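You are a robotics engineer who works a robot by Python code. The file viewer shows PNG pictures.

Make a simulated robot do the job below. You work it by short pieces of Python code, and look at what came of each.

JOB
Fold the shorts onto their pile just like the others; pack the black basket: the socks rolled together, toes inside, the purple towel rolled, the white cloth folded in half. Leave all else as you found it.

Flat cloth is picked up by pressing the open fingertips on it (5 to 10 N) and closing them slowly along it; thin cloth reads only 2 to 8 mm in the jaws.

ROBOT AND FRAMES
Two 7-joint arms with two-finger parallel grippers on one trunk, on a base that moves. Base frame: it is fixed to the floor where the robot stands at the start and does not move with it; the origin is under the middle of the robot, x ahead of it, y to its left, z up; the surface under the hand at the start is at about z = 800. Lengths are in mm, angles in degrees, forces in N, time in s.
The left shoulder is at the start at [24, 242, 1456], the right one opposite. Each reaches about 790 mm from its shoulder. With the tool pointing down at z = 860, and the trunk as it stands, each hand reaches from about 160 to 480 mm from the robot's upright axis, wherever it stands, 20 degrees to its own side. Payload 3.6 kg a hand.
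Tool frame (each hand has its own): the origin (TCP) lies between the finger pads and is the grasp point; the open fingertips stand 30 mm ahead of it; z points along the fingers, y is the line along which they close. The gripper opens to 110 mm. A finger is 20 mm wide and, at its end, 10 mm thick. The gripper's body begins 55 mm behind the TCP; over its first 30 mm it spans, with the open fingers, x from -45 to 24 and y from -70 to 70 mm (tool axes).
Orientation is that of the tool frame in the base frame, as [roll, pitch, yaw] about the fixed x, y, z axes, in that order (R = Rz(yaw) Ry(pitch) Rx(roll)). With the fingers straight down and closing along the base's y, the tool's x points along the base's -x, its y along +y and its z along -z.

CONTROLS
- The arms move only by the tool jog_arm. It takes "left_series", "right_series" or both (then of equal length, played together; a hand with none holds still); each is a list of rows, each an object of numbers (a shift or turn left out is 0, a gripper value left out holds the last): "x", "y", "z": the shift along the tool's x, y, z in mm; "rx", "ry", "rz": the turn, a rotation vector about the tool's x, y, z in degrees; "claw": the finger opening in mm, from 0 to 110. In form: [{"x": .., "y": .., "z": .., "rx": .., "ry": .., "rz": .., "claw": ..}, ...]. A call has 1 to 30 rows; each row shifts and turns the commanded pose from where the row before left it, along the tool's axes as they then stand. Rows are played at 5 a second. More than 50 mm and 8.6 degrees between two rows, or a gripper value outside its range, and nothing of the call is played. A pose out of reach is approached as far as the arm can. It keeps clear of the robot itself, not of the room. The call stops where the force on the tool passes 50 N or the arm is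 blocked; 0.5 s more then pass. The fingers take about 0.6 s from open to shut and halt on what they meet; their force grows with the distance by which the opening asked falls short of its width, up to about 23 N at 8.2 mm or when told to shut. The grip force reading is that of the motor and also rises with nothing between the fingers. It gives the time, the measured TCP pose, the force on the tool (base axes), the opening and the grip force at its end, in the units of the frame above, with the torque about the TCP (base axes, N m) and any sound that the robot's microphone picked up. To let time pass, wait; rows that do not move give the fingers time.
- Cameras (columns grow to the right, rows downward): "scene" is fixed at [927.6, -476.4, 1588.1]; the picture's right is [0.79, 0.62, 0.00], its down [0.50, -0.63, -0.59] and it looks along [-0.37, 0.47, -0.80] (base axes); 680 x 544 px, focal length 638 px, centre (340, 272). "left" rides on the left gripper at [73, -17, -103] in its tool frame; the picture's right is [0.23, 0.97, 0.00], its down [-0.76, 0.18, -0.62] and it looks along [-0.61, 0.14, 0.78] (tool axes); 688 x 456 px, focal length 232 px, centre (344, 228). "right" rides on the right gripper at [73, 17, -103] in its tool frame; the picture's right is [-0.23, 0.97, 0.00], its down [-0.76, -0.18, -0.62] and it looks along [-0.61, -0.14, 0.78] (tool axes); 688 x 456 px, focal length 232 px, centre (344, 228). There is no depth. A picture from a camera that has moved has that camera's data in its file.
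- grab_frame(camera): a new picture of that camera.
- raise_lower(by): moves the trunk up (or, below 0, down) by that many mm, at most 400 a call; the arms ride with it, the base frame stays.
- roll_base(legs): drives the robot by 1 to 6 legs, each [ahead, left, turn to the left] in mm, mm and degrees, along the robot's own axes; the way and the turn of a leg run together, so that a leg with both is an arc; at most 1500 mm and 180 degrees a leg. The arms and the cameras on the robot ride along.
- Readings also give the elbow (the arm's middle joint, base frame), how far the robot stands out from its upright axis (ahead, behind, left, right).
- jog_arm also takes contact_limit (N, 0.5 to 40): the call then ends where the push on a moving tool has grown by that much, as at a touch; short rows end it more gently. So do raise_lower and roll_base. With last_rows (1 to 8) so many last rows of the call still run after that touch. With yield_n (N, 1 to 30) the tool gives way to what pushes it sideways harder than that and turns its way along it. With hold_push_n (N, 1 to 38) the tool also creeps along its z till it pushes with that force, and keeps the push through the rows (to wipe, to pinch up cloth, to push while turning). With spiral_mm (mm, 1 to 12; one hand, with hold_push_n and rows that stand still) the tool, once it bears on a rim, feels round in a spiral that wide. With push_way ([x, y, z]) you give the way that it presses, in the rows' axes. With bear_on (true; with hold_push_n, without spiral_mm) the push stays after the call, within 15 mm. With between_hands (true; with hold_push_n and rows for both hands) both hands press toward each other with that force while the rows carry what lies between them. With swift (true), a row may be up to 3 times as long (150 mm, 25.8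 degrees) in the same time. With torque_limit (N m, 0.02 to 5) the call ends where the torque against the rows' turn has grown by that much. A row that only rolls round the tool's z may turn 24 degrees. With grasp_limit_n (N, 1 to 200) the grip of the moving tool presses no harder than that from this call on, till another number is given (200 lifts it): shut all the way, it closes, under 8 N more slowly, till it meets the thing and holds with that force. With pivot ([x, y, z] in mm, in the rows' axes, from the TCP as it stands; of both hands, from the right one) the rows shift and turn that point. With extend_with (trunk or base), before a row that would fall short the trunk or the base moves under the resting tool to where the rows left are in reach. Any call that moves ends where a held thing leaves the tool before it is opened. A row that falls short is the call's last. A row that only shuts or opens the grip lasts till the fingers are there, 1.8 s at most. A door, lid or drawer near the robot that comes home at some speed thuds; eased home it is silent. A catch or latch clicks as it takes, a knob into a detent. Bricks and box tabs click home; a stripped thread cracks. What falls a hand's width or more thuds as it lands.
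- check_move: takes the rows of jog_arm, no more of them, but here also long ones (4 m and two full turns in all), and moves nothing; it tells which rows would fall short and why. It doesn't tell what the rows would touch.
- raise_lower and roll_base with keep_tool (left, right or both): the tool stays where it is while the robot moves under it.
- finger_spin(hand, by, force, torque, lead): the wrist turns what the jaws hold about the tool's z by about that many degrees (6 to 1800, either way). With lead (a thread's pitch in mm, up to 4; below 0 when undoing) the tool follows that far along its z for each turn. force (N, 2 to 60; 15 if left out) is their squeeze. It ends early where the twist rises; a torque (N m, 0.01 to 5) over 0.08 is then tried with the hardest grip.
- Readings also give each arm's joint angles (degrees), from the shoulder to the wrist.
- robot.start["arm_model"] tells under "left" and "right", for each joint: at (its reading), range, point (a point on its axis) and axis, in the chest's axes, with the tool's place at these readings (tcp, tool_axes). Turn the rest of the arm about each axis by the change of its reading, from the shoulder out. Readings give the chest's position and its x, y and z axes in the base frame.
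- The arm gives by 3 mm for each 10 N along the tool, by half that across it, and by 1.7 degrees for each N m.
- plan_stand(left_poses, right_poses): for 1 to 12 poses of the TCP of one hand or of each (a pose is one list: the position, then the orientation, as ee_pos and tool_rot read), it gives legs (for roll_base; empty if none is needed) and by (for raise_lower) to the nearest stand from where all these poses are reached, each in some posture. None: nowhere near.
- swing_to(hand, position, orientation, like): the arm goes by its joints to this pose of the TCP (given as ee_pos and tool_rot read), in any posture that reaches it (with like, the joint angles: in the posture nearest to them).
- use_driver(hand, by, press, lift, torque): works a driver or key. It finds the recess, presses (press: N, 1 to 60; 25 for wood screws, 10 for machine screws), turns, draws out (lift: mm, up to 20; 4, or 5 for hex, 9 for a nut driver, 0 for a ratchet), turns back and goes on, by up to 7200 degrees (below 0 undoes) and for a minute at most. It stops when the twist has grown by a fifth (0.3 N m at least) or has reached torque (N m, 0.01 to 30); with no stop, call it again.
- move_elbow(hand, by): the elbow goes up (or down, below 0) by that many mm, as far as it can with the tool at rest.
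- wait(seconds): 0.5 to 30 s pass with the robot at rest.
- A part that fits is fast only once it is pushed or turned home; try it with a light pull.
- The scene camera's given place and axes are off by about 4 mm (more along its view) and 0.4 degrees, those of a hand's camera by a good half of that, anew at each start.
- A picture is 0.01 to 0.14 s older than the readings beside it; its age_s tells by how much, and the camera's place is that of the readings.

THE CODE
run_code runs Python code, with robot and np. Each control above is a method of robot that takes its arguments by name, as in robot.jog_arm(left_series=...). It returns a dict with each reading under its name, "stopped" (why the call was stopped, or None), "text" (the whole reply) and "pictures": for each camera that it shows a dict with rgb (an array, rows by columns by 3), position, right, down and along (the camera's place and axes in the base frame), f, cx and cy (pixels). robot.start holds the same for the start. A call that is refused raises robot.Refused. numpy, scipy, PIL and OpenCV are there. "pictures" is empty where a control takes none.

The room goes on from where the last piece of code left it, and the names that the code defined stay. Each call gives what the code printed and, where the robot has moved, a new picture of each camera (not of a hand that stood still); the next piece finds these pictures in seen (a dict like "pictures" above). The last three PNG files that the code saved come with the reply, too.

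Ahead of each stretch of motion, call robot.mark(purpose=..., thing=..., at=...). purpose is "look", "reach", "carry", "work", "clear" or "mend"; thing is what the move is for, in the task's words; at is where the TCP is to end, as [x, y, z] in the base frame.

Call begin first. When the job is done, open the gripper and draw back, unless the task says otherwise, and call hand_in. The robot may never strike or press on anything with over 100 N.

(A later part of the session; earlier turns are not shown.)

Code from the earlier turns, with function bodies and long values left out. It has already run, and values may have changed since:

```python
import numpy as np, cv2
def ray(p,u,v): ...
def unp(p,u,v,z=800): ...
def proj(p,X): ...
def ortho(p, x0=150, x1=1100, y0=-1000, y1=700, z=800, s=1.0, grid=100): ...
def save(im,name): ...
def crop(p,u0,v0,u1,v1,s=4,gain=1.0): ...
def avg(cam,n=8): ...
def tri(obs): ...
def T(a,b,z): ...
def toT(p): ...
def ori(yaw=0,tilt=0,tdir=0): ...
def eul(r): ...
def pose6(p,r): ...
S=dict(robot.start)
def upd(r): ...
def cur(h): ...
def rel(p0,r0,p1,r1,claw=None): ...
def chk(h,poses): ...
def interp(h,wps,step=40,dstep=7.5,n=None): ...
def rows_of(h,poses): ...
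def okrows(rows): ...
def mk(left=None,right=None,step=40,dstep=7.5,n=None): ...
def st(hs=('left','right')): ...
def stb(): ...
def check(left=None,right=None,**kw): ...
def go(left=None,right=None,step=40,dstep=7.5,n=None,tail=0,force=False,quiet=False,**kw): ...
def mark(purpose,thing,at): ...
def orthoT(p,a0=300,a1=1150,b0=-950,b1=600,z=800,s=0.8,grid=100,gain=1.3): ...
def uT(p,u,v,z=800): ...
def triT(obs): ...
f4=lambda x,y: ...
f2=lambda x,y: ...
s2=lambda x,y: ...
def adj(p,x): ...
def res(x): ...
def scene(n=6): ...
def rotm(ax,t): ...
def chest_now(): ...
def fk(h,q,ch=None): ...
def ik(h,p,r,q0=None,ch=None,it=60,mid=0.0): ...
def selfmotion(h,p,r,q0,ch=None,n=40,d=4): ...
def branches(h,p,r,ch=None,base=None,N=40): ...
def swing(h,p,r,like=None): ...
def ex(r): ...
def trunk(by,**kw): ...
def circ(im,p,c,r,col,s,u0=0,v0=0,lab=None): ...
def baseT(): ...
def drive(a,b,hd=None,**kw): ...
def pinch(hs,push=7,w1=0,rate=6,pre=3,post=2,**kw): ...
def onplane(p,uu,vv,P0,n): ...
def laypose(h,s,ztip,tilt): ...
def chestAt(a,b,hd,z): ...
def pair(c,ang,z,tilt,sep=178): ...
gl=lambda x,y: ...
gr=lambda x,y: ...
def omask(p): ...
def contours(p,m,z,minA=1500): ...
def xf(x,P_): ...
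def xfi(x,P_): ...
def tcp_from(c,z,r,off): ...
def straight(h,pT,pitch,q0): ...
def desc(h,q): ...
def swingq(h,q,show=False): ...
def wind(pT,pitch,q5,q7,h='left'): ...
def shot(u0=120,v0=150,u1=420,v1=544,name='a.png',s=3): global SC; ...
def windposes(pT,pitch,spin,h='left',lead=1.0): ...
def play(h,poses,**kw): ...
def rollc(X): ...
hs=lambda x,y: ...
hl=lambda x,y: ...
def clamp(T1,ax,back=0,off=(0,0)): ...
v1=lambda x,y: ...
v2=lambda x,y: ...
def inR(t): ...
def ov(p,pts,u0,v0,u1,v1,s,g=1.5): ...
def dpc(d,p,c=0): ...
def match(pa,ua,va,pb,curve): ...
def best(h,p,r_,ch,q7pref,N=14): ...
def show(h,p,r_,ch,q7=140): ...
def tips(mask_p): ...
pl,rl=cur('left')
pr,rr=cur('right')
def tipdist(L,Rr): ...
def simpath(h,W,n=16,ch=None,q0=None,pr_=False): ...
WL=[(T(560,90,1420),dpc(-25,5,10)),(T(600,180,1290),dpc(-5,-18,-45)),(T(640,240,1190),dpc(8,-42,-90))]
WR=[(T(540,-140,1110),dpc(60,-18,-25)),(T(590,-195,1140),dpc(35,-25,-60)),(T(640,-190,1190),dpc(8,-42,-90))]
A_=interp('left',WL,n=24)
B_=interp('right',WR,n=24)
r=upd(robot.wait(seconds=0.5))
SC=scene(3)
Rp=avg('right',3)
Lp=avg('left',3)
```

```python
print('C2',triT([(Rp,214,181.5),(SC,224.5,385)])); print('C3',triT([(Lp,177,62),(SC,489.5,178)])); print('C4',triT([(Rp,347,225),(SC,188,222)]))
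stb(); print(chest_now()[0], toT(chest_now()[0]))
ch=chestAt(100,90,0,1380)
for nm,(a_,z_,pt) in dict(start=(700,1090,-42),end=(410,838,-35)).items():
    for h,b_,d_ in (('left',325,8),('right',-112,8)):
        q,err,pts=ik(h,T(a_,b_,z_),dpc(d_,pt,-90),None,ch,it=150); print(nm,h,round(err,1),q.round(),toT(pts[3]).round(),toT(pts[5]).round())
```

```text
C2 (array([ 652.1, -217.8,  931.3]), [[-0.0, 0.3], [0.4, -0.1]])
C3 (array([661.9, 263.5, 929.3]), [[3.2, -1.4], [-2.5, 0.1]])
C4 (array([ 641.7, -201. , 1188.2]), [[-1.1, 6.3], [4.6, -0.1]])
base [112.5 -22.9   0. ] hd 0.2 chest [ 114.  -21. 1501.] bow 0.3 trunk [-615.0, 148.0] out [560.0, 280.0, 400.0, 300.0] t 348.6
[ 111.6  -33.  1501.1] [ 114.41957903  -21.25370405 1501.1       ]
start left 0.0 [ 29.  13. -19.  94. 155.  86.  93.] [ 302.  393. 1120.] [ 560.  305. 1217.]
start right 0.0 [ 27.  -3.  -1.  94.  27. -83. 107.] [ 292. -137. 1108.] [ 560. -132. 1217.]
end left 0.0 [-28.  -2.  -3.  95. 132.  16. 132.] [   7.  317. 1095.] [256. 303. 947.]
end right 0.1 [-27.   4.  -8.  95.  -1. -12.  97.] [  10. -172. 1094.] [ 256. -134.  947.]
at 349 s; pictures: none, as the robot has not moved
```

```python
mark('carry','purple towel',T(640,-90,1190))
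drive(112,78)
trunk(-95); stb()
pl,rl=cur('left'); pr,rr=cur('right'); print(toT(pl).round(),toT(pr).round())
bl,br=toT(pl)[1]+3,toT(pr)[1]-3
def lay(b_): return [(T(685,b_,1085),dpc(5,-45,-90)),(T(645,b_,1045),dpc(5,-45,-90)),(T(525,b_,930),dpc(3,-40,-90)),(T(440,b_,862),dpc(0,-35,-90)),(T(402,b_,843),dpc(0,-33,-90))]
print(check(left=lay(bl),right=lay(br)))
```

```text
left T [ 642.1  342.3 1189.3] z [ 0.74  0.09 -0.67] y [0.66 0.09 0.74] w 3.0 g 23.3 F [ 0.3 -0.5 -0.7] q [16, 18, -16, 105, 156, 85, 93] elb [ 244.  412. 1221.]
right T [ 639.9  -85.9 1190.3] z [ 0.74  0.1  -0.67] y [0.66 0.09 0.74] w 4.3 g 4.4 F [-0.2  1.2  0.5] q [14, -3, -7, 105, 23, -84, 113] elb [ 235. -140. 1206.]
base [110.7  81.2   0. ] hd -0.1 chest [ 115.   84. 1502.] bow 0.3 trunk [-615.0, 148.0] out [560.0, 280.0, 400.0, 300.0] t 351.2
left T [ 642.4  340.5 1095.6] z [ 0.74  0.1  -0.67] y [0.66 0.09 0.74] w 3.0 g 23.0 F [ 0.1 -0.9 -0.7] q [16, 18, -16, 107, 156, 86, 93] elb [ 245.  414. 1125.]
right T [ 639.7  -88.2 1096.1] z [ 0.74  0.1  -0.67] y [0.66 0.09 0.74] w 4.3 g 4.8 F [0.6 1.1 0.4] q [14, -3, -7, 106, 24, -84, 113] elb [ 235. -138. 1109.]
base [110.7  81.2   0. ] hd -0.1 chest [ 120.   82. 1406.] bow 1.3 trunk [-520.0, 243.0] out [560.0, 280.0, 400.0, 300.0] t 352.9
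base [110.7  81.2   0. ] hd -0.1 chest [ 120.   82. 1406.] bow 1.3 trunk [-520.0, 243.0] out [560.0, 280.0, 400.0, 300.0] t 352.9
[ 642.  341. 1096.] [ 640.  -88. 1096.]
every row is in reach
at 353 s; pictures: scene, right, left
```

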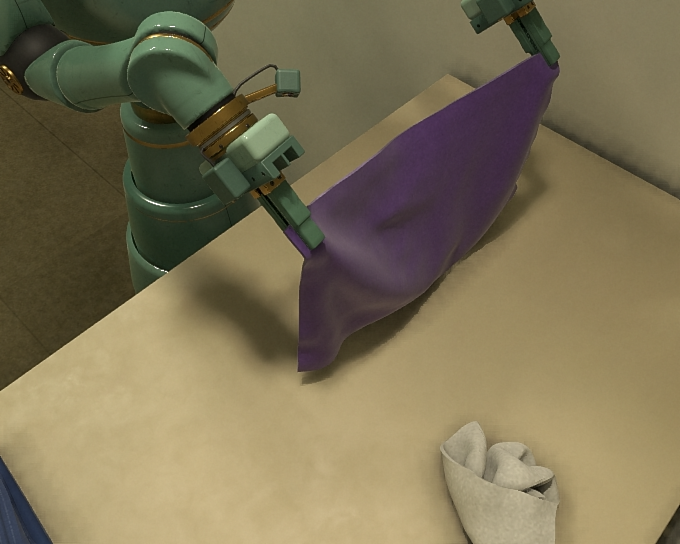

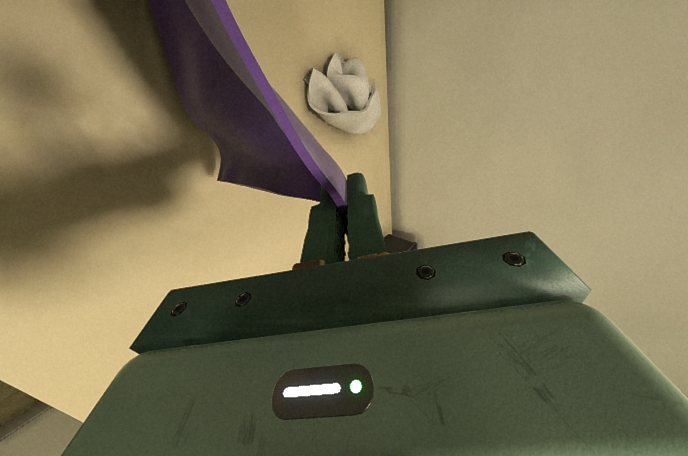

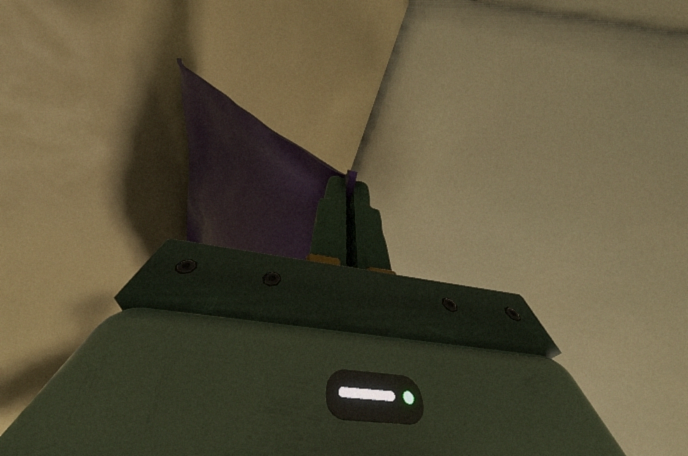

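```python
def lay(b_): return [(T(735,b_,1090),dpc(5,-48,-90)),(T(700,b_,1062),dpc(5,-48,-90)),(T(640,b_,1030),dpc(4,-45,-90)),(T(530,b_,930),dpc(3,-40,-90)),(T(445,b_,862),dpc(0,-35,-90)),(T(402,b_,843),dpc(0,-33,-90))]
mark('work','purple towel',T(402,-92,843))
go(left=lay(345),right=lay(-92),step=24,tail=1)
SC=scene(3); save(orthoT(SC,330,900,-250,500,803,1.3),'O.png')
```

```text
["left joints allow a turn about the tool's z of: [360.0, -60.0]", "right joints allow a turn about the tool's z of: [0.0, -360.0]"]
left T [400.8 344.9 842.5] z [ 0.84 -0.   -0.55] y [0.55 0.   0.84] w 3.0 g 23.4 F [ 0.  -0.2 -0.6] q [-28, 5, -2, 88, 144, 3, 130] elb [  12.  350. 1123.]
right T [401.8 -91.4 842.8] z [ 0.84 -0.   -0.54] y [ 0.54 -0.    0.84] w 4.2 g 4.0 F [0.4 0.9 1. ] q [-28, -4, -8, 86, -82, -9, 173] elb [  15. -132. 1120.]
at 359 s; pictures: scene, right, left, O.png
```

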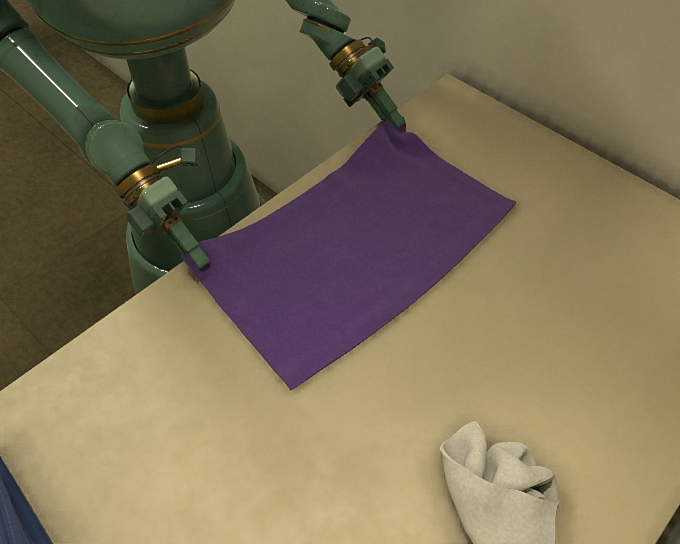

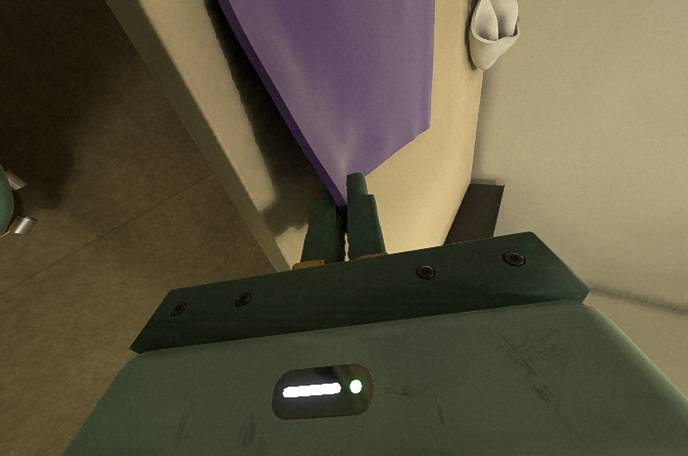

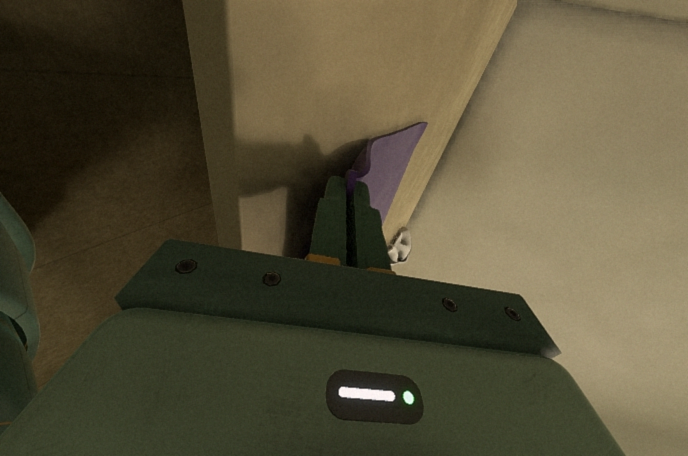

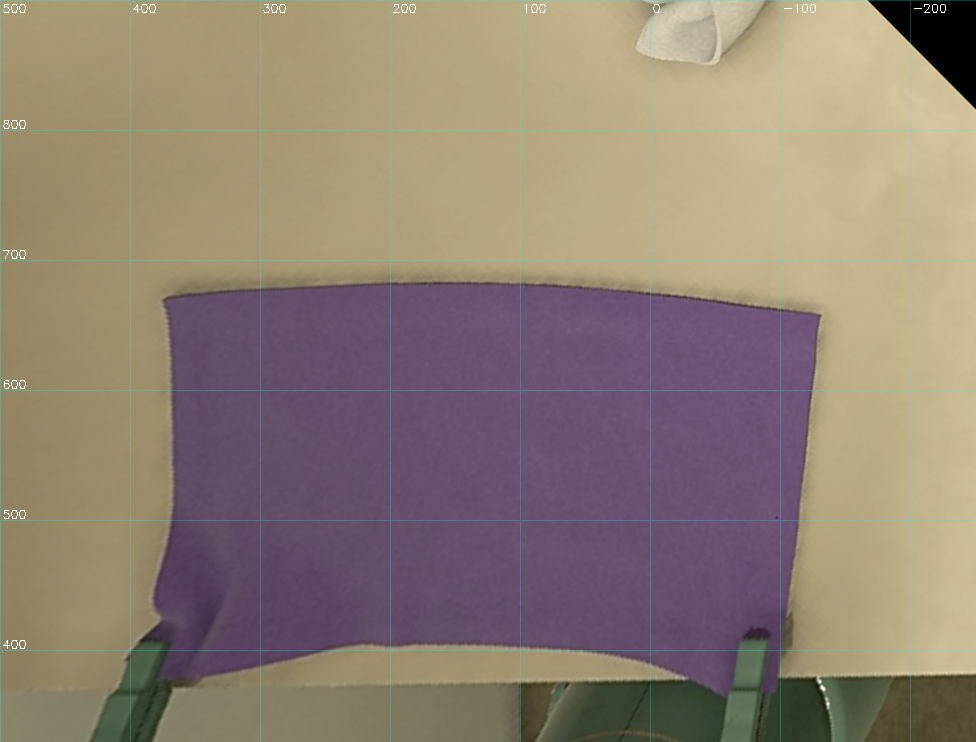

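```python
mark('clear','purple towel',T(350,-100,900))
go(left=[(T(404,352,838),dpc(0,-30,-90))],right=[(T(406,-103,840),dpc(0,-30,-90))],n=2,quiet=True,grasp_limit_n=200)
r=upd(robot.jog_arm(left_series=[{'claw':12},{'claw':18},{'x':0}],right_series=[{'claw':12},{'claw':18},{'x':0}])); ex(r)
go(left=[(T(365,352,860),dpc(0,-30,-90),20),(T(370,340,960),dpc(-15,-25,-60),45)],right=[(T(360,-103,865),dpc(0,-30,-90),20),(T(400,-130,980),dpc(25,-25,-60),45)],step=30)
SC=scene(4); save(orthoT(SC,330,900,-250,500,803,1.3),'O.png')
for hd,bb,cz in ((60,90,1300),(70,60,1300),(80,40,1300),(90,30,1300),(70,20,1280)):
    ch=chestAt(245,bb,hd,cz); print('hd',hd,bb,cz)
    show('left',T(430,350,822),dpc(0,-30,0),ch); show('right',T(634,350,822),dpc(180,-30,0),ch)
```

```text
NOT MOVED: right hand would fall short: row 1, 2 (row 1: the arm would meet the robot's body; short by 6.0 mm and 1.0 degrees; another posture of the arm reaches the last pose; with extend_with the robot looks for a place from which the rows are in reach)
Traceback (most recent call last):
  File "code115", line 2, in <module>
    go(left=[(T(404,352,838),dpc(0,-30,-90))],right=[(T(406,-103,840),dpc(0,-30,-90))],n=2,quiet=True,grasp_limit_n=200)
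    ~~^^^^^^^^^^^^^^^^^^^^^^^^^^^^^^^^^^^^^^^^^^^^^^^^^^^^^^^^^^^^^^^^^^^^^^^^^^^^^^^^^^^^^^^^^^^^^^^^^^^^^^^^^^^^^^^^^^
  File "code5", line 47, in go
    if 'every row is in reach' not in t: print('NOT MOVED:',t); raise RuntimeError('reach')
                                                                ^^^^^^^^^^^^^^^^^^^^^^^^^^^
RuntimeError: reach
at 359 s; pictures: scene
```

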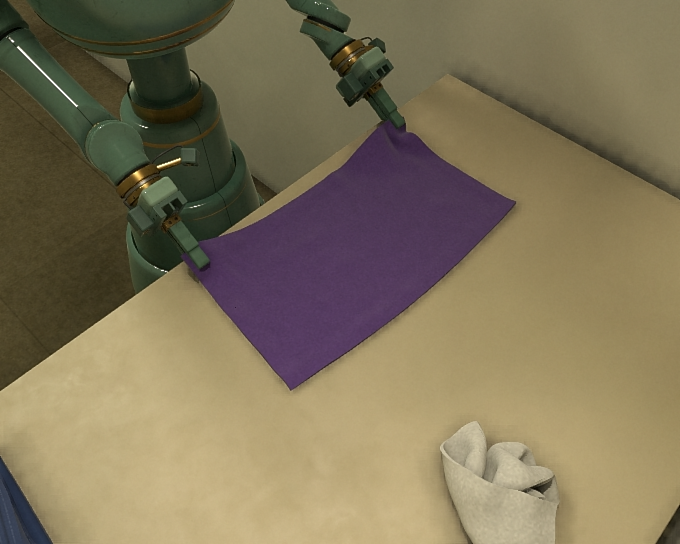

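```python
W1=dict(left=[(T(404,352,839),dpc(0,-33,-90))],right=[(T(406,-103,842),dpc(7,-36,-90))])
W2=dict(left=[(T(368,352,864),dpc(0,-35,-90),20),(T(380,340,965),dpc(-15,-28,-60),45)],right=[(T(362,-112,876),dpc(16,-42,-85),20),(T(400,-135,985),dpc(35,-30,-55),45)])
print(check(**W1)); print(check(left=W1['left']+W2['left'],right=W1['right']+W2['right']))
go(**W1,n=2,quiet=True,grasp_limit_n=200)
r=upd(robot.jog_arm(left_series=[{'claw':12},{'claw':18},{'x':0}],right_series=[{'claw':12},{'claw':18},{'x':0}])); ex(r)
go(**W2,step=30)
SC=scene(4); save(orthoT(SC,330,900,-250,500,803,1.3),'O.png')
for hd,bb,cz in ((60,90,1300),(70,60,1300),(80,40,1300),(90,30,1300),(70,20,1280)):
    ch=chestAt(245,bb,hd,cz); print('hd',hd,bb,cz)
    show('left',T(430,350,822),dpc(0,-30,0),ch); show('right',T(634,350,822),dpc(180,-30,0),ch)
```

```text
every row is in reach
every row is in reach
["left joints allow a turn about the tool's z of: [360.0, -60.0]", "right joints allow a turn about the tool's z of: [110.0, -360.0]"]
["left joints allow a turn about the tool's z of: [330.0, -80.0]", "right joints allow a turn about the tool's z of: [100.0, -360.0]"]
left T [380.4 340.7 965.1] z [ 0.85 -0.23 -0.47] y [ 0.27 -0.58  0.77] w 45.1 g 0.1 F [-0.2 -0.1 -0.5] q [-41, 32, -12, 117, 136, 13, 118] elb [ -16.  486. 1189.]
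right T [ 399.7 -134.7  985.7] z [ 0.71  0.5  -0.5 ] y [ 0.66 -0.24  0.71] w 45.4 g 0.0 F [0.3 1.4 0.9] q [-29, 48, -23, 119, 12, -12, 146] elb [  52. -382. 1203.]
hd 60 90 1300
    left [-18, -21, -4, 96, 60, -65, 109] elb [ 116.  124. 1019.] wr [265. 350. 917.]
    left [-8, 9, -34, 96, 54, -37, 136] elb [ 12. 231. 990.] wr [265. 350. 917.]
    left [4, 21, -54, 96, 34, -23, 168] elb [ -10.  314. 1000.] wr [265. 350. 917.]
    right [48, 11, -5, 11, 100, -127, 84] elb [ 645.  187. 1101.] wr [798. 350. 917.]
    right [49, 13, -33, 11, 125, -123, 83] elb [ 645.  187. 1101.] wr [798. 350. 917.]
    right [51, 15, -60, 11, 149, -119, 80] elb [ 645.  187. 1101.] wr [798. 350. 917.]
hd 70 60 1300
    left [-9, -21, -7, 87, 60, -70, 111] elb [ 129.  112. 1010.] wr [265. 350. 917.]
    left [1, 4, -37, 87, 63, -44, 130] elb [ 31. 195. 986.] wr [265. 350. 917.]
    left [20, 19, -68, 87, 50, -21, 160] elb [  -4.  301. 1010.] wr [265. 350. 917.]
    right [34, 18, 2, 34, 112, -135, 100] elb [ 639.  154. 1058.] wr [798. 350. 917.]
    right [36, 26, -28, 34, 132, -121, 93] elb [ 665.  144. 1071.] wr [798. 350. 917.]
    right [42, 31, -56, 34, 152, -109, 85] elb [ 685.  147. 1089.] wr [798. 350. 917.]
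hd 80 40 1300
    left [-1, -21, -13, 77, 60, -71, 111] elb [ 132.  110. 1009.] wr [265. 350. 917.]
    left [9, -1, -42, 77, 70, -49, 125] elb [ 48. 174. 991.] wr [265. 350. 917.]
    left [31, 12, -79, 77, 73, -20, 143] elb [   6.  280. 1024.] wr [265. 350. 917.]
    right [23, 24, 10, 45, 120, -137, 105] elb [ 641.  141. 1041.] wr [798. 350. 917.]
    right [25, 36, -22, 45, 137, -116, 94] elb [ 682.  130. 1066.] wr [798. 350. 917.]
    right [32, 44, -52, 45, 156, -102, 83] elb [ 709.  140. 1095.] wr [798. 350. 917.]
hd 90 30 1300
    left [6, -21, -22, 65, 63, -68, 111] elb [ 125.  116. 1013.] wr [265. 350. 917.]
    left [15, -8, -45, 65, 75, -53, 119] elb [  69.  156. 1003.] wr [265. 350. 917.]
    left [33, 1, -79, 65, 92, -28, 123] elb [  25.  233. 1028.] wr [265. 350. 917.]
    right [10, 28, 19, 53, 126, -136, 107] elb [ 643.  135. 1034.] wr [798. 350. 917.]
    right [10, 46, -18, 53, 145, -107, 89] elb [ 703.  129. 1078.] wr [798. 350. 917.]
    right [19, 54, -47, 53, 162, -94, 77] elb [ 728.  148. 1112.] wr [798. 350. 917.]
hd 70 20 1280
    left [-4, -21, -4, 88, 60, -76, 116] elb [138. 100. 987.] wr [265. 350. 917.]
    left [6, 5, -35, 88, 66, -49, 134] elb [ 34. 184. 967.] wr [265. 350. 917.]
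    left [27, 21, -70, 88, 56, -22, 161] elb [  -5.  297. 1004.] wr [265. 350. 917.]
    right [43, 17, -1, 25, 110, -132, 98] elb [ 645.  153. 1064.] wr [798. 350. 917.]
    right [45, 22, -29, 25, 131, -122, 93] elb [ 660.  148. 1071.] wr [798. 350. 917.]
    right [49, 26, -57, 25, 152, -114, 87] elb [ 671.  149. 1082.] wr [798. 350. 917.]
at 364 s; pictures: scene, right, left, O.png
```

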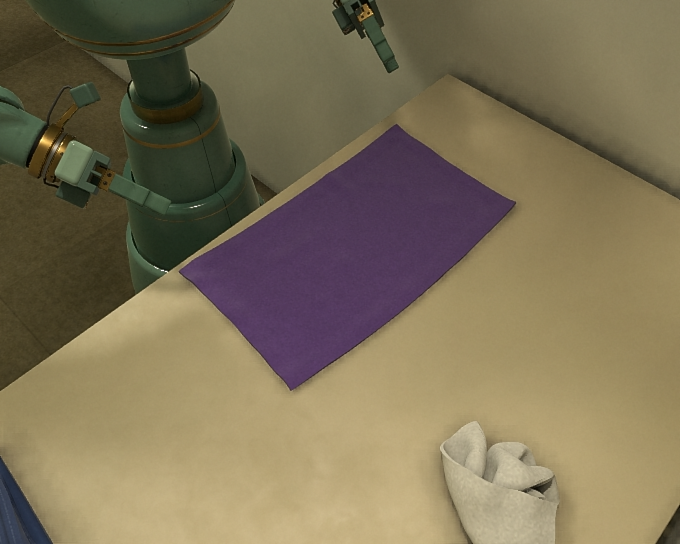

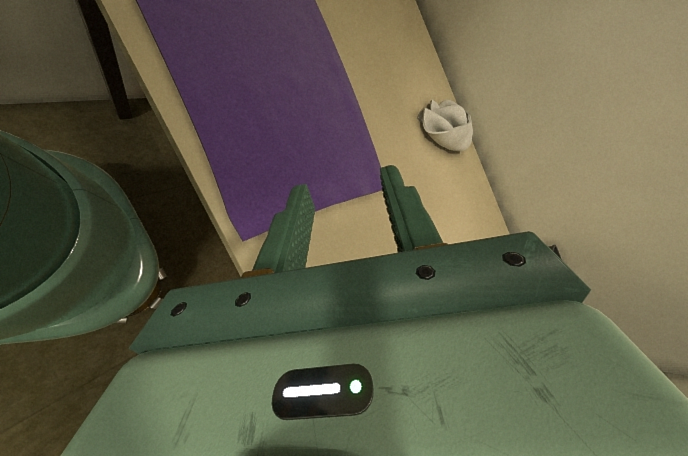

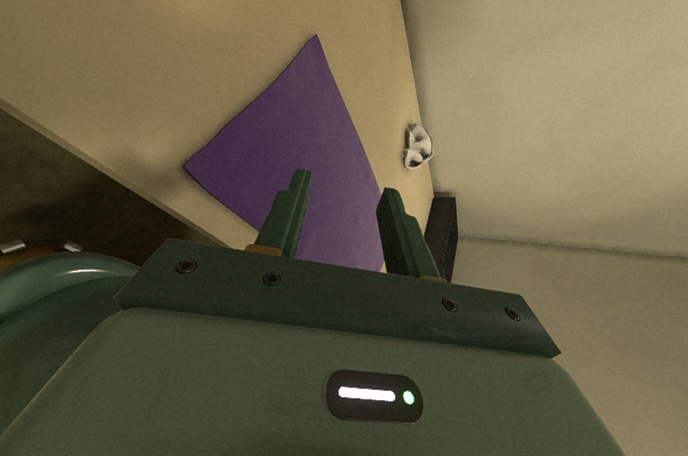

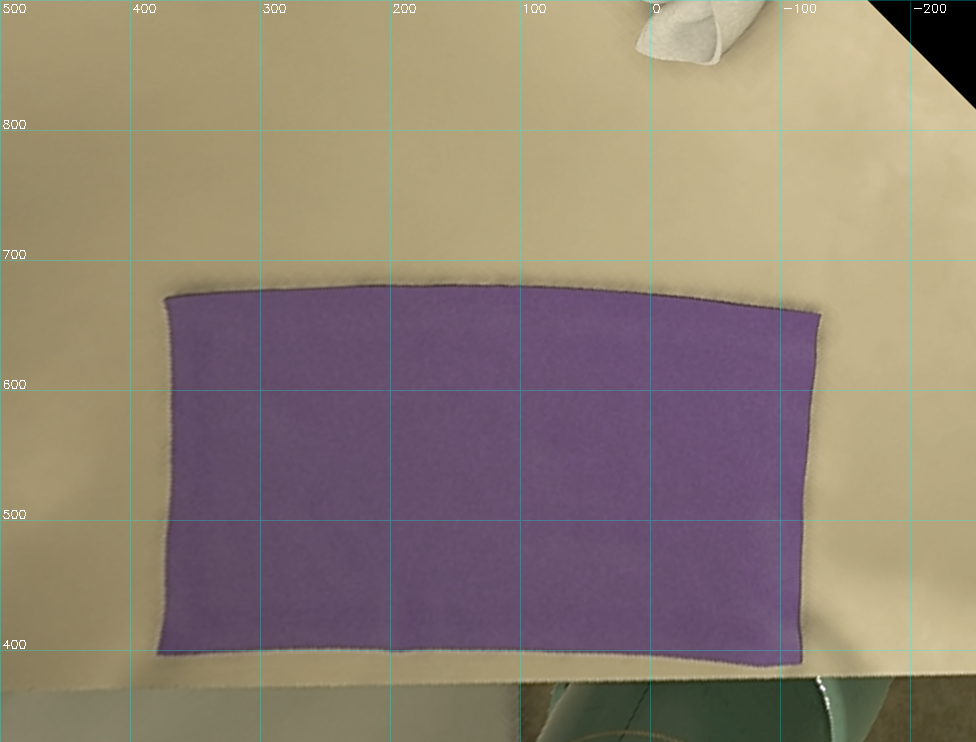

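```python
mark('reach','purple towel',T(635,355,830))
drive(243,70,75)
ch=chest_now()
PL=(T(428,355,1030),dpc(0,-28,0)); PR=(T(640,352,1030),dpc(180,-28,0))
for h,P_ in (('left',PL),('right',PR)):
    show(h,*P_,ch)
print(check(left=[PL+(46,)],right=[(T(640,150,1020),dpc(140,-30,-25)),PR+(46,)]))
for h,W in (('left',[PL]),('right',[(T(640,150,1020),dpc(140,-30,-25)),PR])):
    em,q=simpath(h,W); print(round(em,1),desc(h,q))
```

```text
left T [ 66.1 396.5 964.6] z [ 0.45  0.76 -0.47] y [0.63 0.1  0.77] w 45.1 g 0.2 F [ 0.1  0.3 -0.3] q [-41, 32, -12, 117, 136, 12, 118] elb [-178.   52. 1189.]
right T [529.5 289.8 985.6] z [-0.29  0.82 -0.5 ] y [0.4  0.58 0.71] w 45.4 g 0.0 F [-1.3  0.4  0.7] q [-29, 48, -23, 119, 12, -12, 146] elb [ 677. -112. 1203.]
base [245.5  65.7   0. ] hd 74.4 chest [ 247.   77. 1406.] bow 1.2 trunk [-520.0, 243.0] out [330.0, 300.0, 480.0, 540.0] t 367.9
    left [-10, -21, -16, 102, 59, -84, 132] elb [ 125.   99. 1118.] wr [ 260.  355. 1119.]
    left [4, 6, -42, 102, 60, -57, 153] elb [  16.  202. 1095.] wr [ 260.  355. 1119.]
    left [19, 17, -61, 102, 54, -41, 168] elb [ -19.  279. 1118.] wr [ 260.  355. 1119.]
    right [21, 32, -4, 65, 145, -142, 129] elb [ 672.  100. 1165.] wr [ 808.  352. 1119.]
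    right [25, 43, -26, 65, 149, -120, 113] elb [ 713.   91. 1200.] wr [ 808.  352. 1119.]
    right [36, 52, -54, 65, 160, -104, 99] elb [ 743.   98. 1242.] wr [ 808.  352. 1119.]
right hand would fall short: row 10, 11, 12, 13, 14, 15 (row 10: joint 1, 7 at its end (1 is at the shoulder); short by 6.0 mm and 2.0 degrees; another posture of the arm reaches the last pose; with extend_with the robot looks for a place from which the rows are in reach)
0.1 [59, 21, -110, 102, 162, 23, 66] tcp [ 428.  355. 1030.] elb [   5.  424. 1237.] dir 0 pitch -28 cam 0 px [413.  25.]
121.0 [-64, 145, -8, 98, 22, 63, 170] tcp [ 631.  324. 1091.] elb [ 725.  216. 1486.] dir 169 pitch -40 cam -10 px [520.  55.]
at 368 s; pictures: scene, right, left
```

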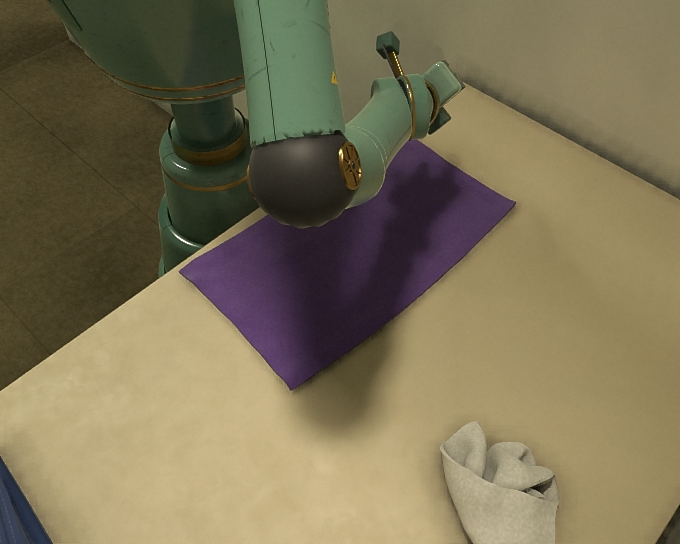

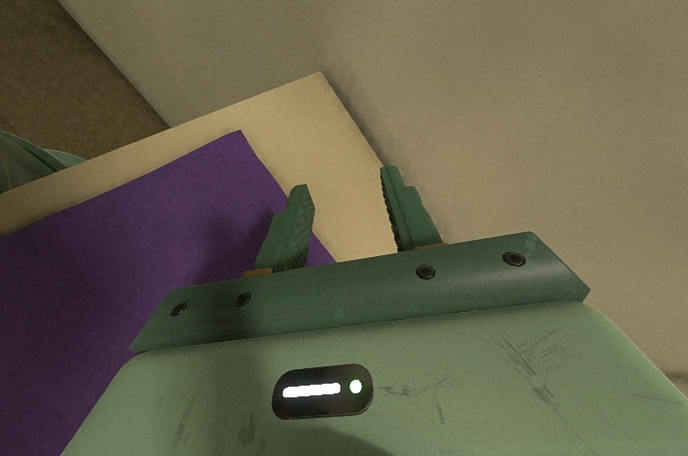

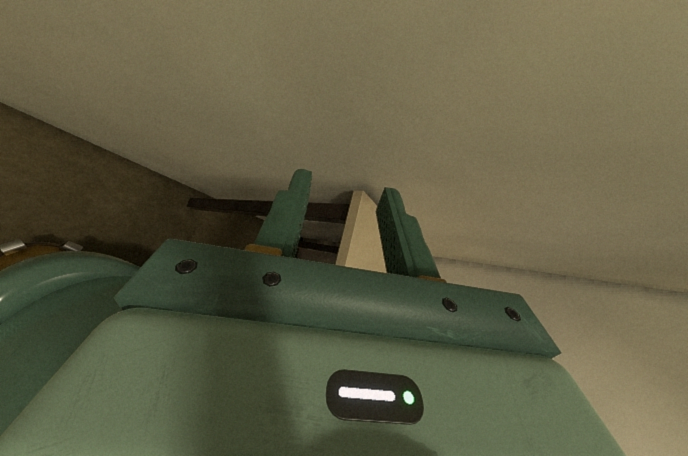

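```python
qL,e1,_=ik('left',*PL,q0=[0,0,-36,102,60,-62,148]); qR,e2,_=ik('right',*PR,q0=[23,38,-16,65,147,-130,120]); print(e1,e2)
for h,q1 in (('left',qL),('right',qR)):
    q0=np.array(S[h+'_joint angles'])
    for f in np.linspace(0,1,7): print('   ',desc(h,q0+(q1-q0)*f))
```

```text
0.1270203963200198 0.08300952575268467
    [-41, 32, -12, 117, 136, 12, 118] tcp [ 66. 396. 965.] elb [-179.   51. 1189.] dir 60 pitch -28 cam -61 px [278. -31.]
    [-34, 27, -16, 114, 124, 0, 123] tcp [139. 405. 989.] elb [-149.   62. 1160.] dir 49 pitch -17 cam -54 px [308. -31.]
    [-27, 22, -20, 112, 111, -13, 128] tcp [ 212.  400. 1010.] elb [-115.   78. 1135.] dir 37 pitch -10 cam -46 px [335. -26.]
    [-20, 17, -24, 109, 98, -25, 133] tcp [ 282.  386. 1025.] elb [ -80.   98. 1115.] dir 25 pitch -8 cam -36 px [358. -16.]
    [-13, 11, -28, 107, 86, -38, 138] tcp [ 343.  368. 1032.] elb [ -42.  122. 1101.] dir 13 pitch -10 cam -24 px [378.  -1.]
    [-7, 6, -32, 105, 73, -50, 143] tcp [ 392.  356. 1032.] elb [  -4.  148. 1094.] dir 4 pitch -17 cam -13 px [396.  14.]
    [0, 1, -36, 102, 60, -63, 148] tcp [ 428.  355. 1030.] elb [  35.  175. 1093.] dir 0 pitch -28 cam -0 px [413.  25.]
    [-29, 48, -23, 119, 12, -12, 146] tcp [530. 289. 986.] elb [ 676. -112. 1203.] dir 110 pitch -30 cam -55 px [433.  97.]
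    [-20, 46, -22, 110, 34, -32, 141] tcp [595. 302. 929.] elb [ 678.  -82. 1187.] dir 102 pitch -47 cam -53 px [467. 143.]
    [-12, 44, -20, 101, 57, -51, 137] tcp [633. 302. 897.] elb [ 681.  -50. 1176.] dir 108 pitch -62 cam -42 px [483. 171.]
    [-3, 43, -19, 92, 79, -71, 133] tcp [645. 303. 893.] elb [ 684.  -15. 1169.] dir 140 pitch -67 cam -9 px [489. 176.]
    [5, 41, -18, 83, 102, -90, 128] tcp [641. 313. 919.] elb [ 688.   21. 1168.] dir 168 pitch -58 cam 14 px [494. 160.]
    [14, 40, -17, 74, 124, -110, 124] tcp [636. 331. 969.] elb [ 692.   57. 1172.] dir 177 pitch -43 cam 14 px [506. 127.]
    [22, 38, -16, 65, 146, -129, 120] tcp [ 640.  352. 1030.] elb [ 695.   93. 1182.] dir -180 pitch -28 cam 0 px [527.  87.]
at 368 s; pictures: none, as the robot has not moved
```

```python
mark('reach','purple towel',PR[0])
swing('right',*PR,qR)
mark('reach','purple towel',PL[0])
swing('left',*PL,qL)
trunk(-140)
Lp=avg('left',4); Rp=avg('right',4); SC=scene(3)
save(orthoT(Lp,350,750,250,450,803,3,50),'OL.png'); save(orthoT(Rp,350,750,250,450,803,3,50),'OR.png')
```

```text
right T [ 639.9  352.5 1029.9] z [-0.88 -0.   -0.47] y [-0.  1. -0.] w 45.4 g 0.0 F [-0.8  0.   0.7] q [22, 38, -14, 65, 146, -130, 121] elb [ 694.   93. 1180.]
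left T [ 428.   355.1 1029.8] z [ 0.88  0.   -0.47] y [ 0. -1. -0.] w 45.1 g 0.1 F [ 0.1 -0.2 -0.1] q [0, 2, -36, 103, 60, -62, 148] elb [  33.  176. 1094.]
left T [428.3 354.6 890.7] z [ 0.88  0.   -0.47] y [ 0. -1. -0.] w 45.1 g 0.0 F [ 0.4 -0.1  0.1] q [1, 3, -38, 106, 57, -61, 150] elb [ 28. 184. 952.]
right T [639.6 352.1 890.7] z [-0.88 -0.   -0.47] y [-0.  1.  0.] w 45.4 g 0.1 F [-1.   0.2  0.9] q [30, 54, -43, 72, 155, -104, 102] elb [ 751.   91. 1092.]
base [245.5  65.8   0. ] hd 74.4 chest [ 254.   99. 1267.] bow 4.9 trunk [-380.0, 383.0] out [470.0, 300.0, 310.0, 560.0] t 375.3
at 375 s; pictures: scene, right, left, OL.png, OR.png
```

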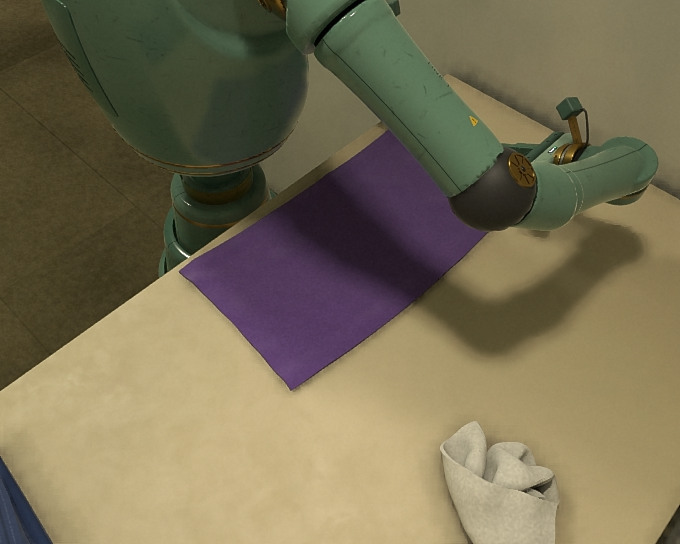

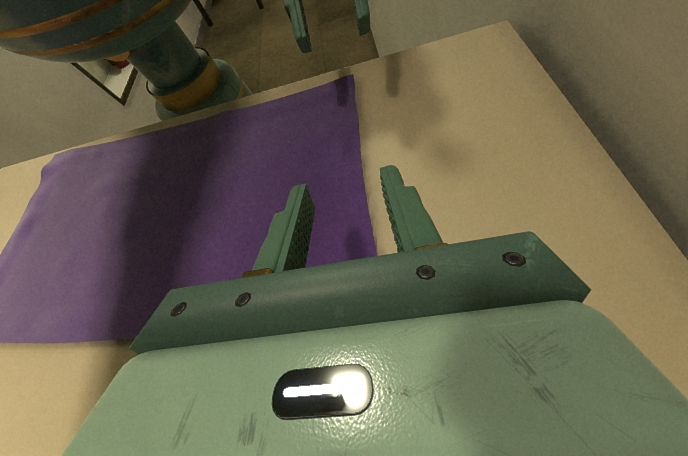

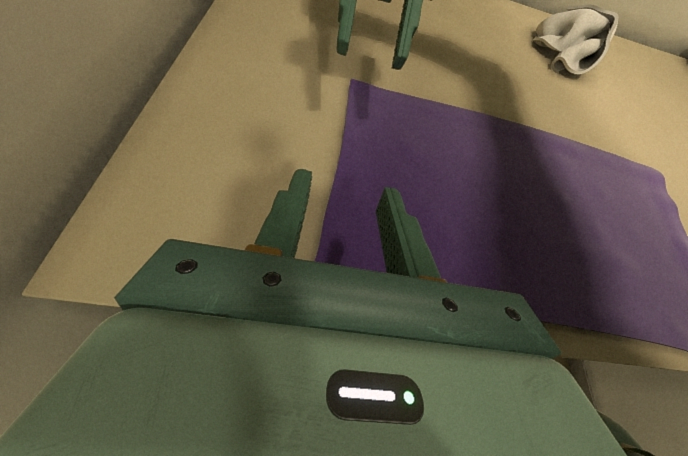

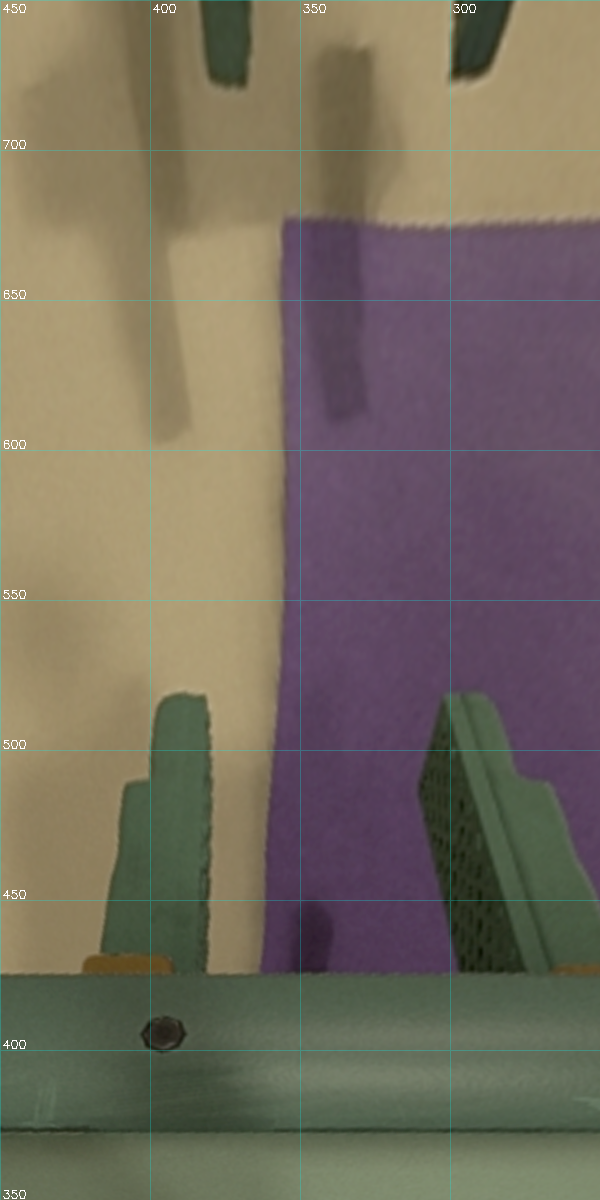

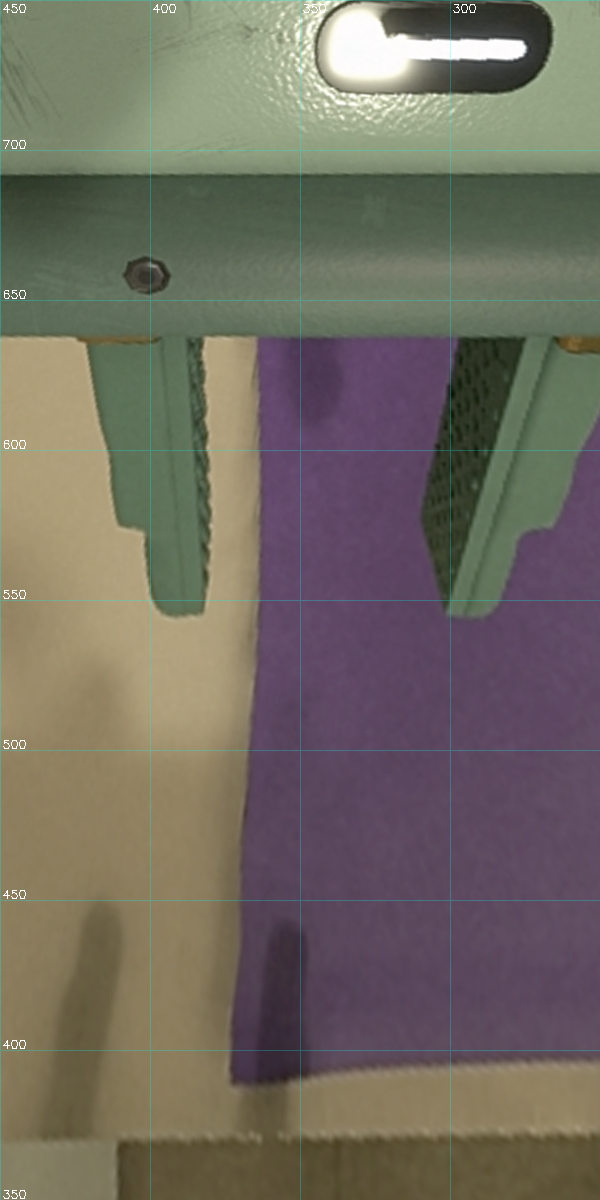

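```python
mark('reach','purple towel',T(642,345,830))
go(left=[(T(428,342,835),dpc(0,-30,0))],right=[(T(642,345,839),dpc(180,-30,0))],step=20,grasp_limit_n=200)
r=upd(robot.jog_arm(left_series=[{'x':0}]*5,right_series=[{'x':0}]*5,hold_push_n=7,push_way=[-0.866,0,0.5])); ex(r); st(['left','right'])
```

```text
["left joints allow a turn about the tool's z of: [360.0, -20.0]", "right joints allow a turn about the tool's z of: [90.0, -310.0]"]
left T [427.8 342.4 834.9] z [ 0.87 -0.   -0.5 ] y [ 0.   -1.    0.01] w 45.1 g 0.1 F [ 0.3 -0.5  0.7] q [0, 3, -39, 97, 57, -54, 141] elb [ 27. 177. 952.]
right T [642.3 344.4 837.7] z [-0.87  0.   -0.5 ] y [0. 1. 0.] w 45.4 g 0.1 F [-0.7  0.3  1. ] q [29, 48, -44, 63, 151, -104, 95] elb [ 733.  102. 1071.]
left T [427.8 342.3 823.8] z [ 0.87 -0.   -0.5 ] y [ 0.   -1.    0.01] w 45.2 g 0.4 F [-0.1 -0.5  3.9] q [0, 3, -40, 95, 59, -51, 138] elb [ 27. 179. 952.]
right T [642.4 344.8 833. ] z [-0.87  0.   -0.5 ] y [0. 1. 0.] w 45.4 g 0.0 F [-1.3 -0.1  0.6] q [29, 48, -44, 61, 151, -105, 94] elb [ 731.  103. 1069.]
at 378 s; pictures: scene, right, left
```

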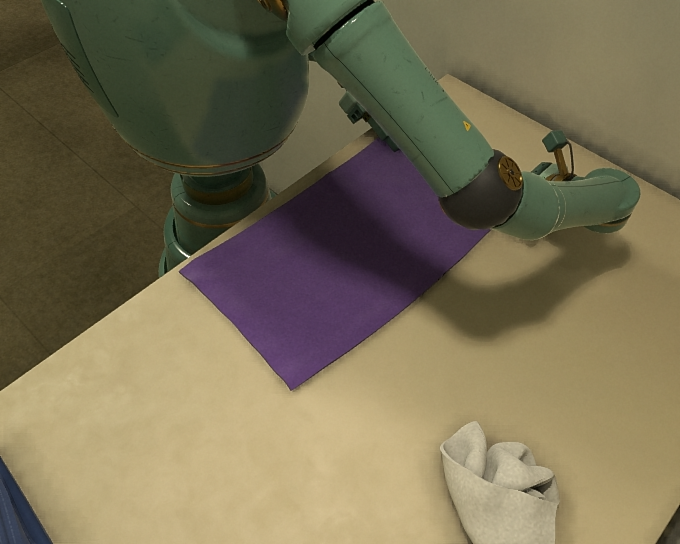

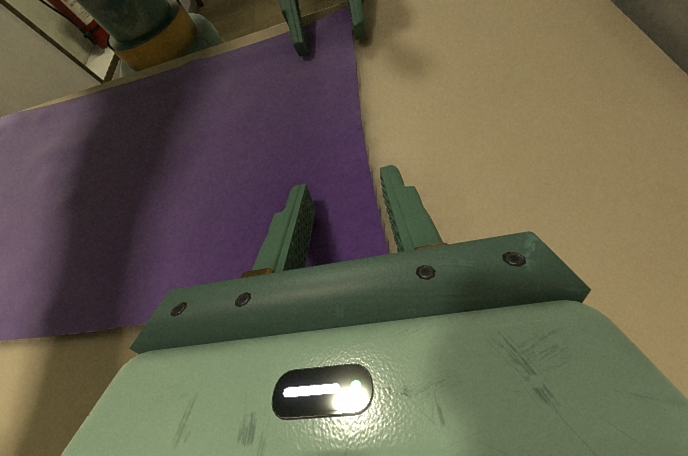

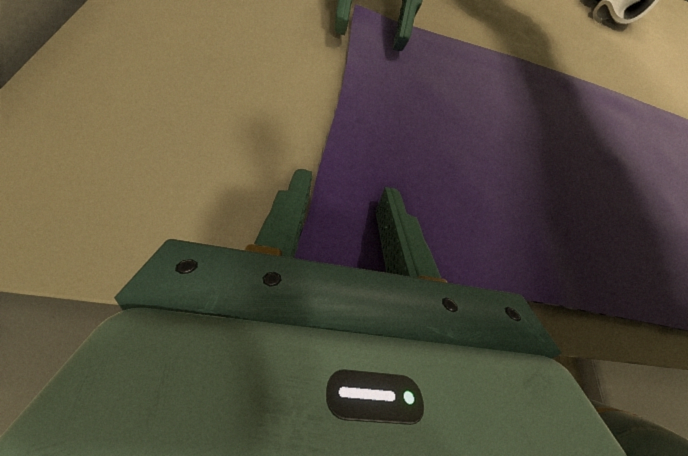

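```python
r=upd(robot.jog_arm(right_series=[{'x':0}]*5,hold_push_n=7,push_way=[-0.866,0,0.5])); ex(r); st(['left','right'])
print(r['text'])
```

```text
left T [427.7 342.3 823.8] z [ 0.87 -0.   -0.49] y [-0.   -1.    0.01] w 45.2 g 0.5 F [ 0.5 -0.3  3.6] q [0, 3, -40, 95, 59, -51, 138] elb [ 27. 179. 952.]
right T [642.1 344.7 828. ] z [-0.87  0.   -0.5 ] y [ 0.  1. -0.] w 45.4 g 0.2 F [-1.6 -0.8  3.8] q [30, 47, -44, 60, 150, -105, 94] elb [ 728.  106. 1067.]
clock: 378.9
left_ee_pos: [460.9, 296.1, 823.8]
left_tool_rot: [179.2, -60.4, -5.3]
left_wrist_force: [0.5, -0.4, 3.6]
left_mean force: [0.06, -0.5, 3.64]
left_moment: [-0.02, -0.01, 0.03]
left_width: 45.2
left_grip_force: 0.5
left_joint angles: [0.1, 3.1, -39.6, 94.7, 58.7, -51.2, 138.1]
left_elbow: [45.1, 175.1, 952.0]
right_ee_pos: [674.4, 276.3, 828.0]
right_tool_rot: [-179.9, -60.3, 173.9]
right_wrist_force: [-1.7, -0.6, 3.8]
right_mean force: [-0.81, -0.16, 1.46]
right_moment: [-0.07, -0.06, -0.04]
right_width: 45.4
right_grip_force: 0.2
right_joint angles: [29.5, 46.9, -44.3, 59.8, 150.5, -104.9, 93.6]
right_elbow: [735.1, 30.2, 1067.0]
right joints allow a turn about the tool's z of: [90.0, -300.0]
trunk travel left (down, up): [-380.0, 383.0]
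robot x, y, heading: [251.0, 40.0, 68.4]
stands out: [460.0, 300.0, 310.0, 540.0]
chest position: [262.4, 72.6, 1266.6]
chest axes: [[0.3644, 0.9274, -0.0852], [-0.9307, 0.3657, 0.0], [0.0311, 0.0793, 0.9964]]
at 379 s; pictures: scene, right
```

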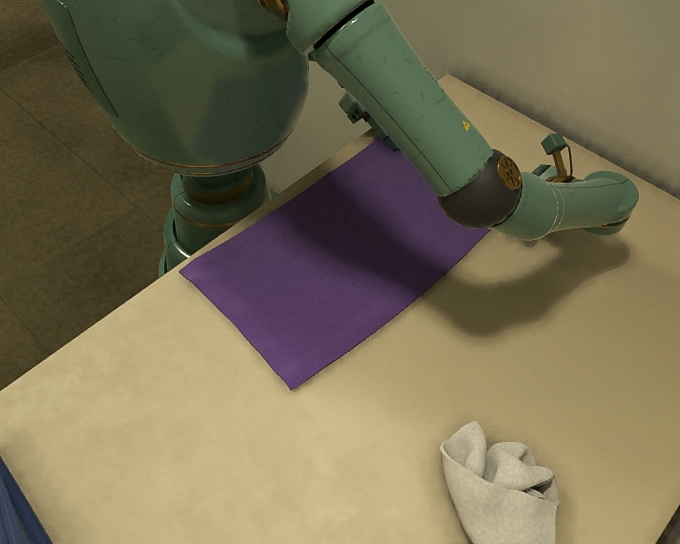

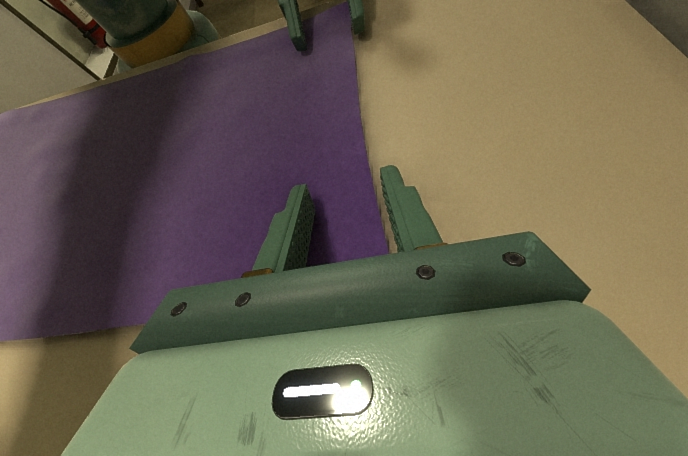

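```python
mark('work','purple towel',T(642,345,828))
pinch(['left','right'],push=7,pre=3,post=3,rate=6,push_way=[-0.866,0,0.5],grasp_limit_n=200)
Lp=avg('left',3); Rp=avg('right',3)
save(crop(Lp,220,0,480,270,3.5,1.7),'L.png'); save(crop(Rp,220,0,480,270,3.5,1.7),'R.png')
```

```text
left T [427.8 342.2 823.3] z [ 0.87 -0.   -0.5 ] y [ 0.   -1.    0.01] w 7.4 g 6.1 F [ 0.5 -1.1  6.9] q [0, 3, -40, 95, 59, -51, 138] elb [ 27. 179. 952.]
right T [642.1 344.9 827.7] z [-0.87  0.   -0.5 ] y [ 0.  1. -0.] w 7.8 g 4.2 F [0.2 0.8 6.7] q [30, 47, -44, 60, 150, -105, 94] elb [ 728.  106. 1067.]
at 388 s; pictures: scene, right, left, L.png, R.png
```

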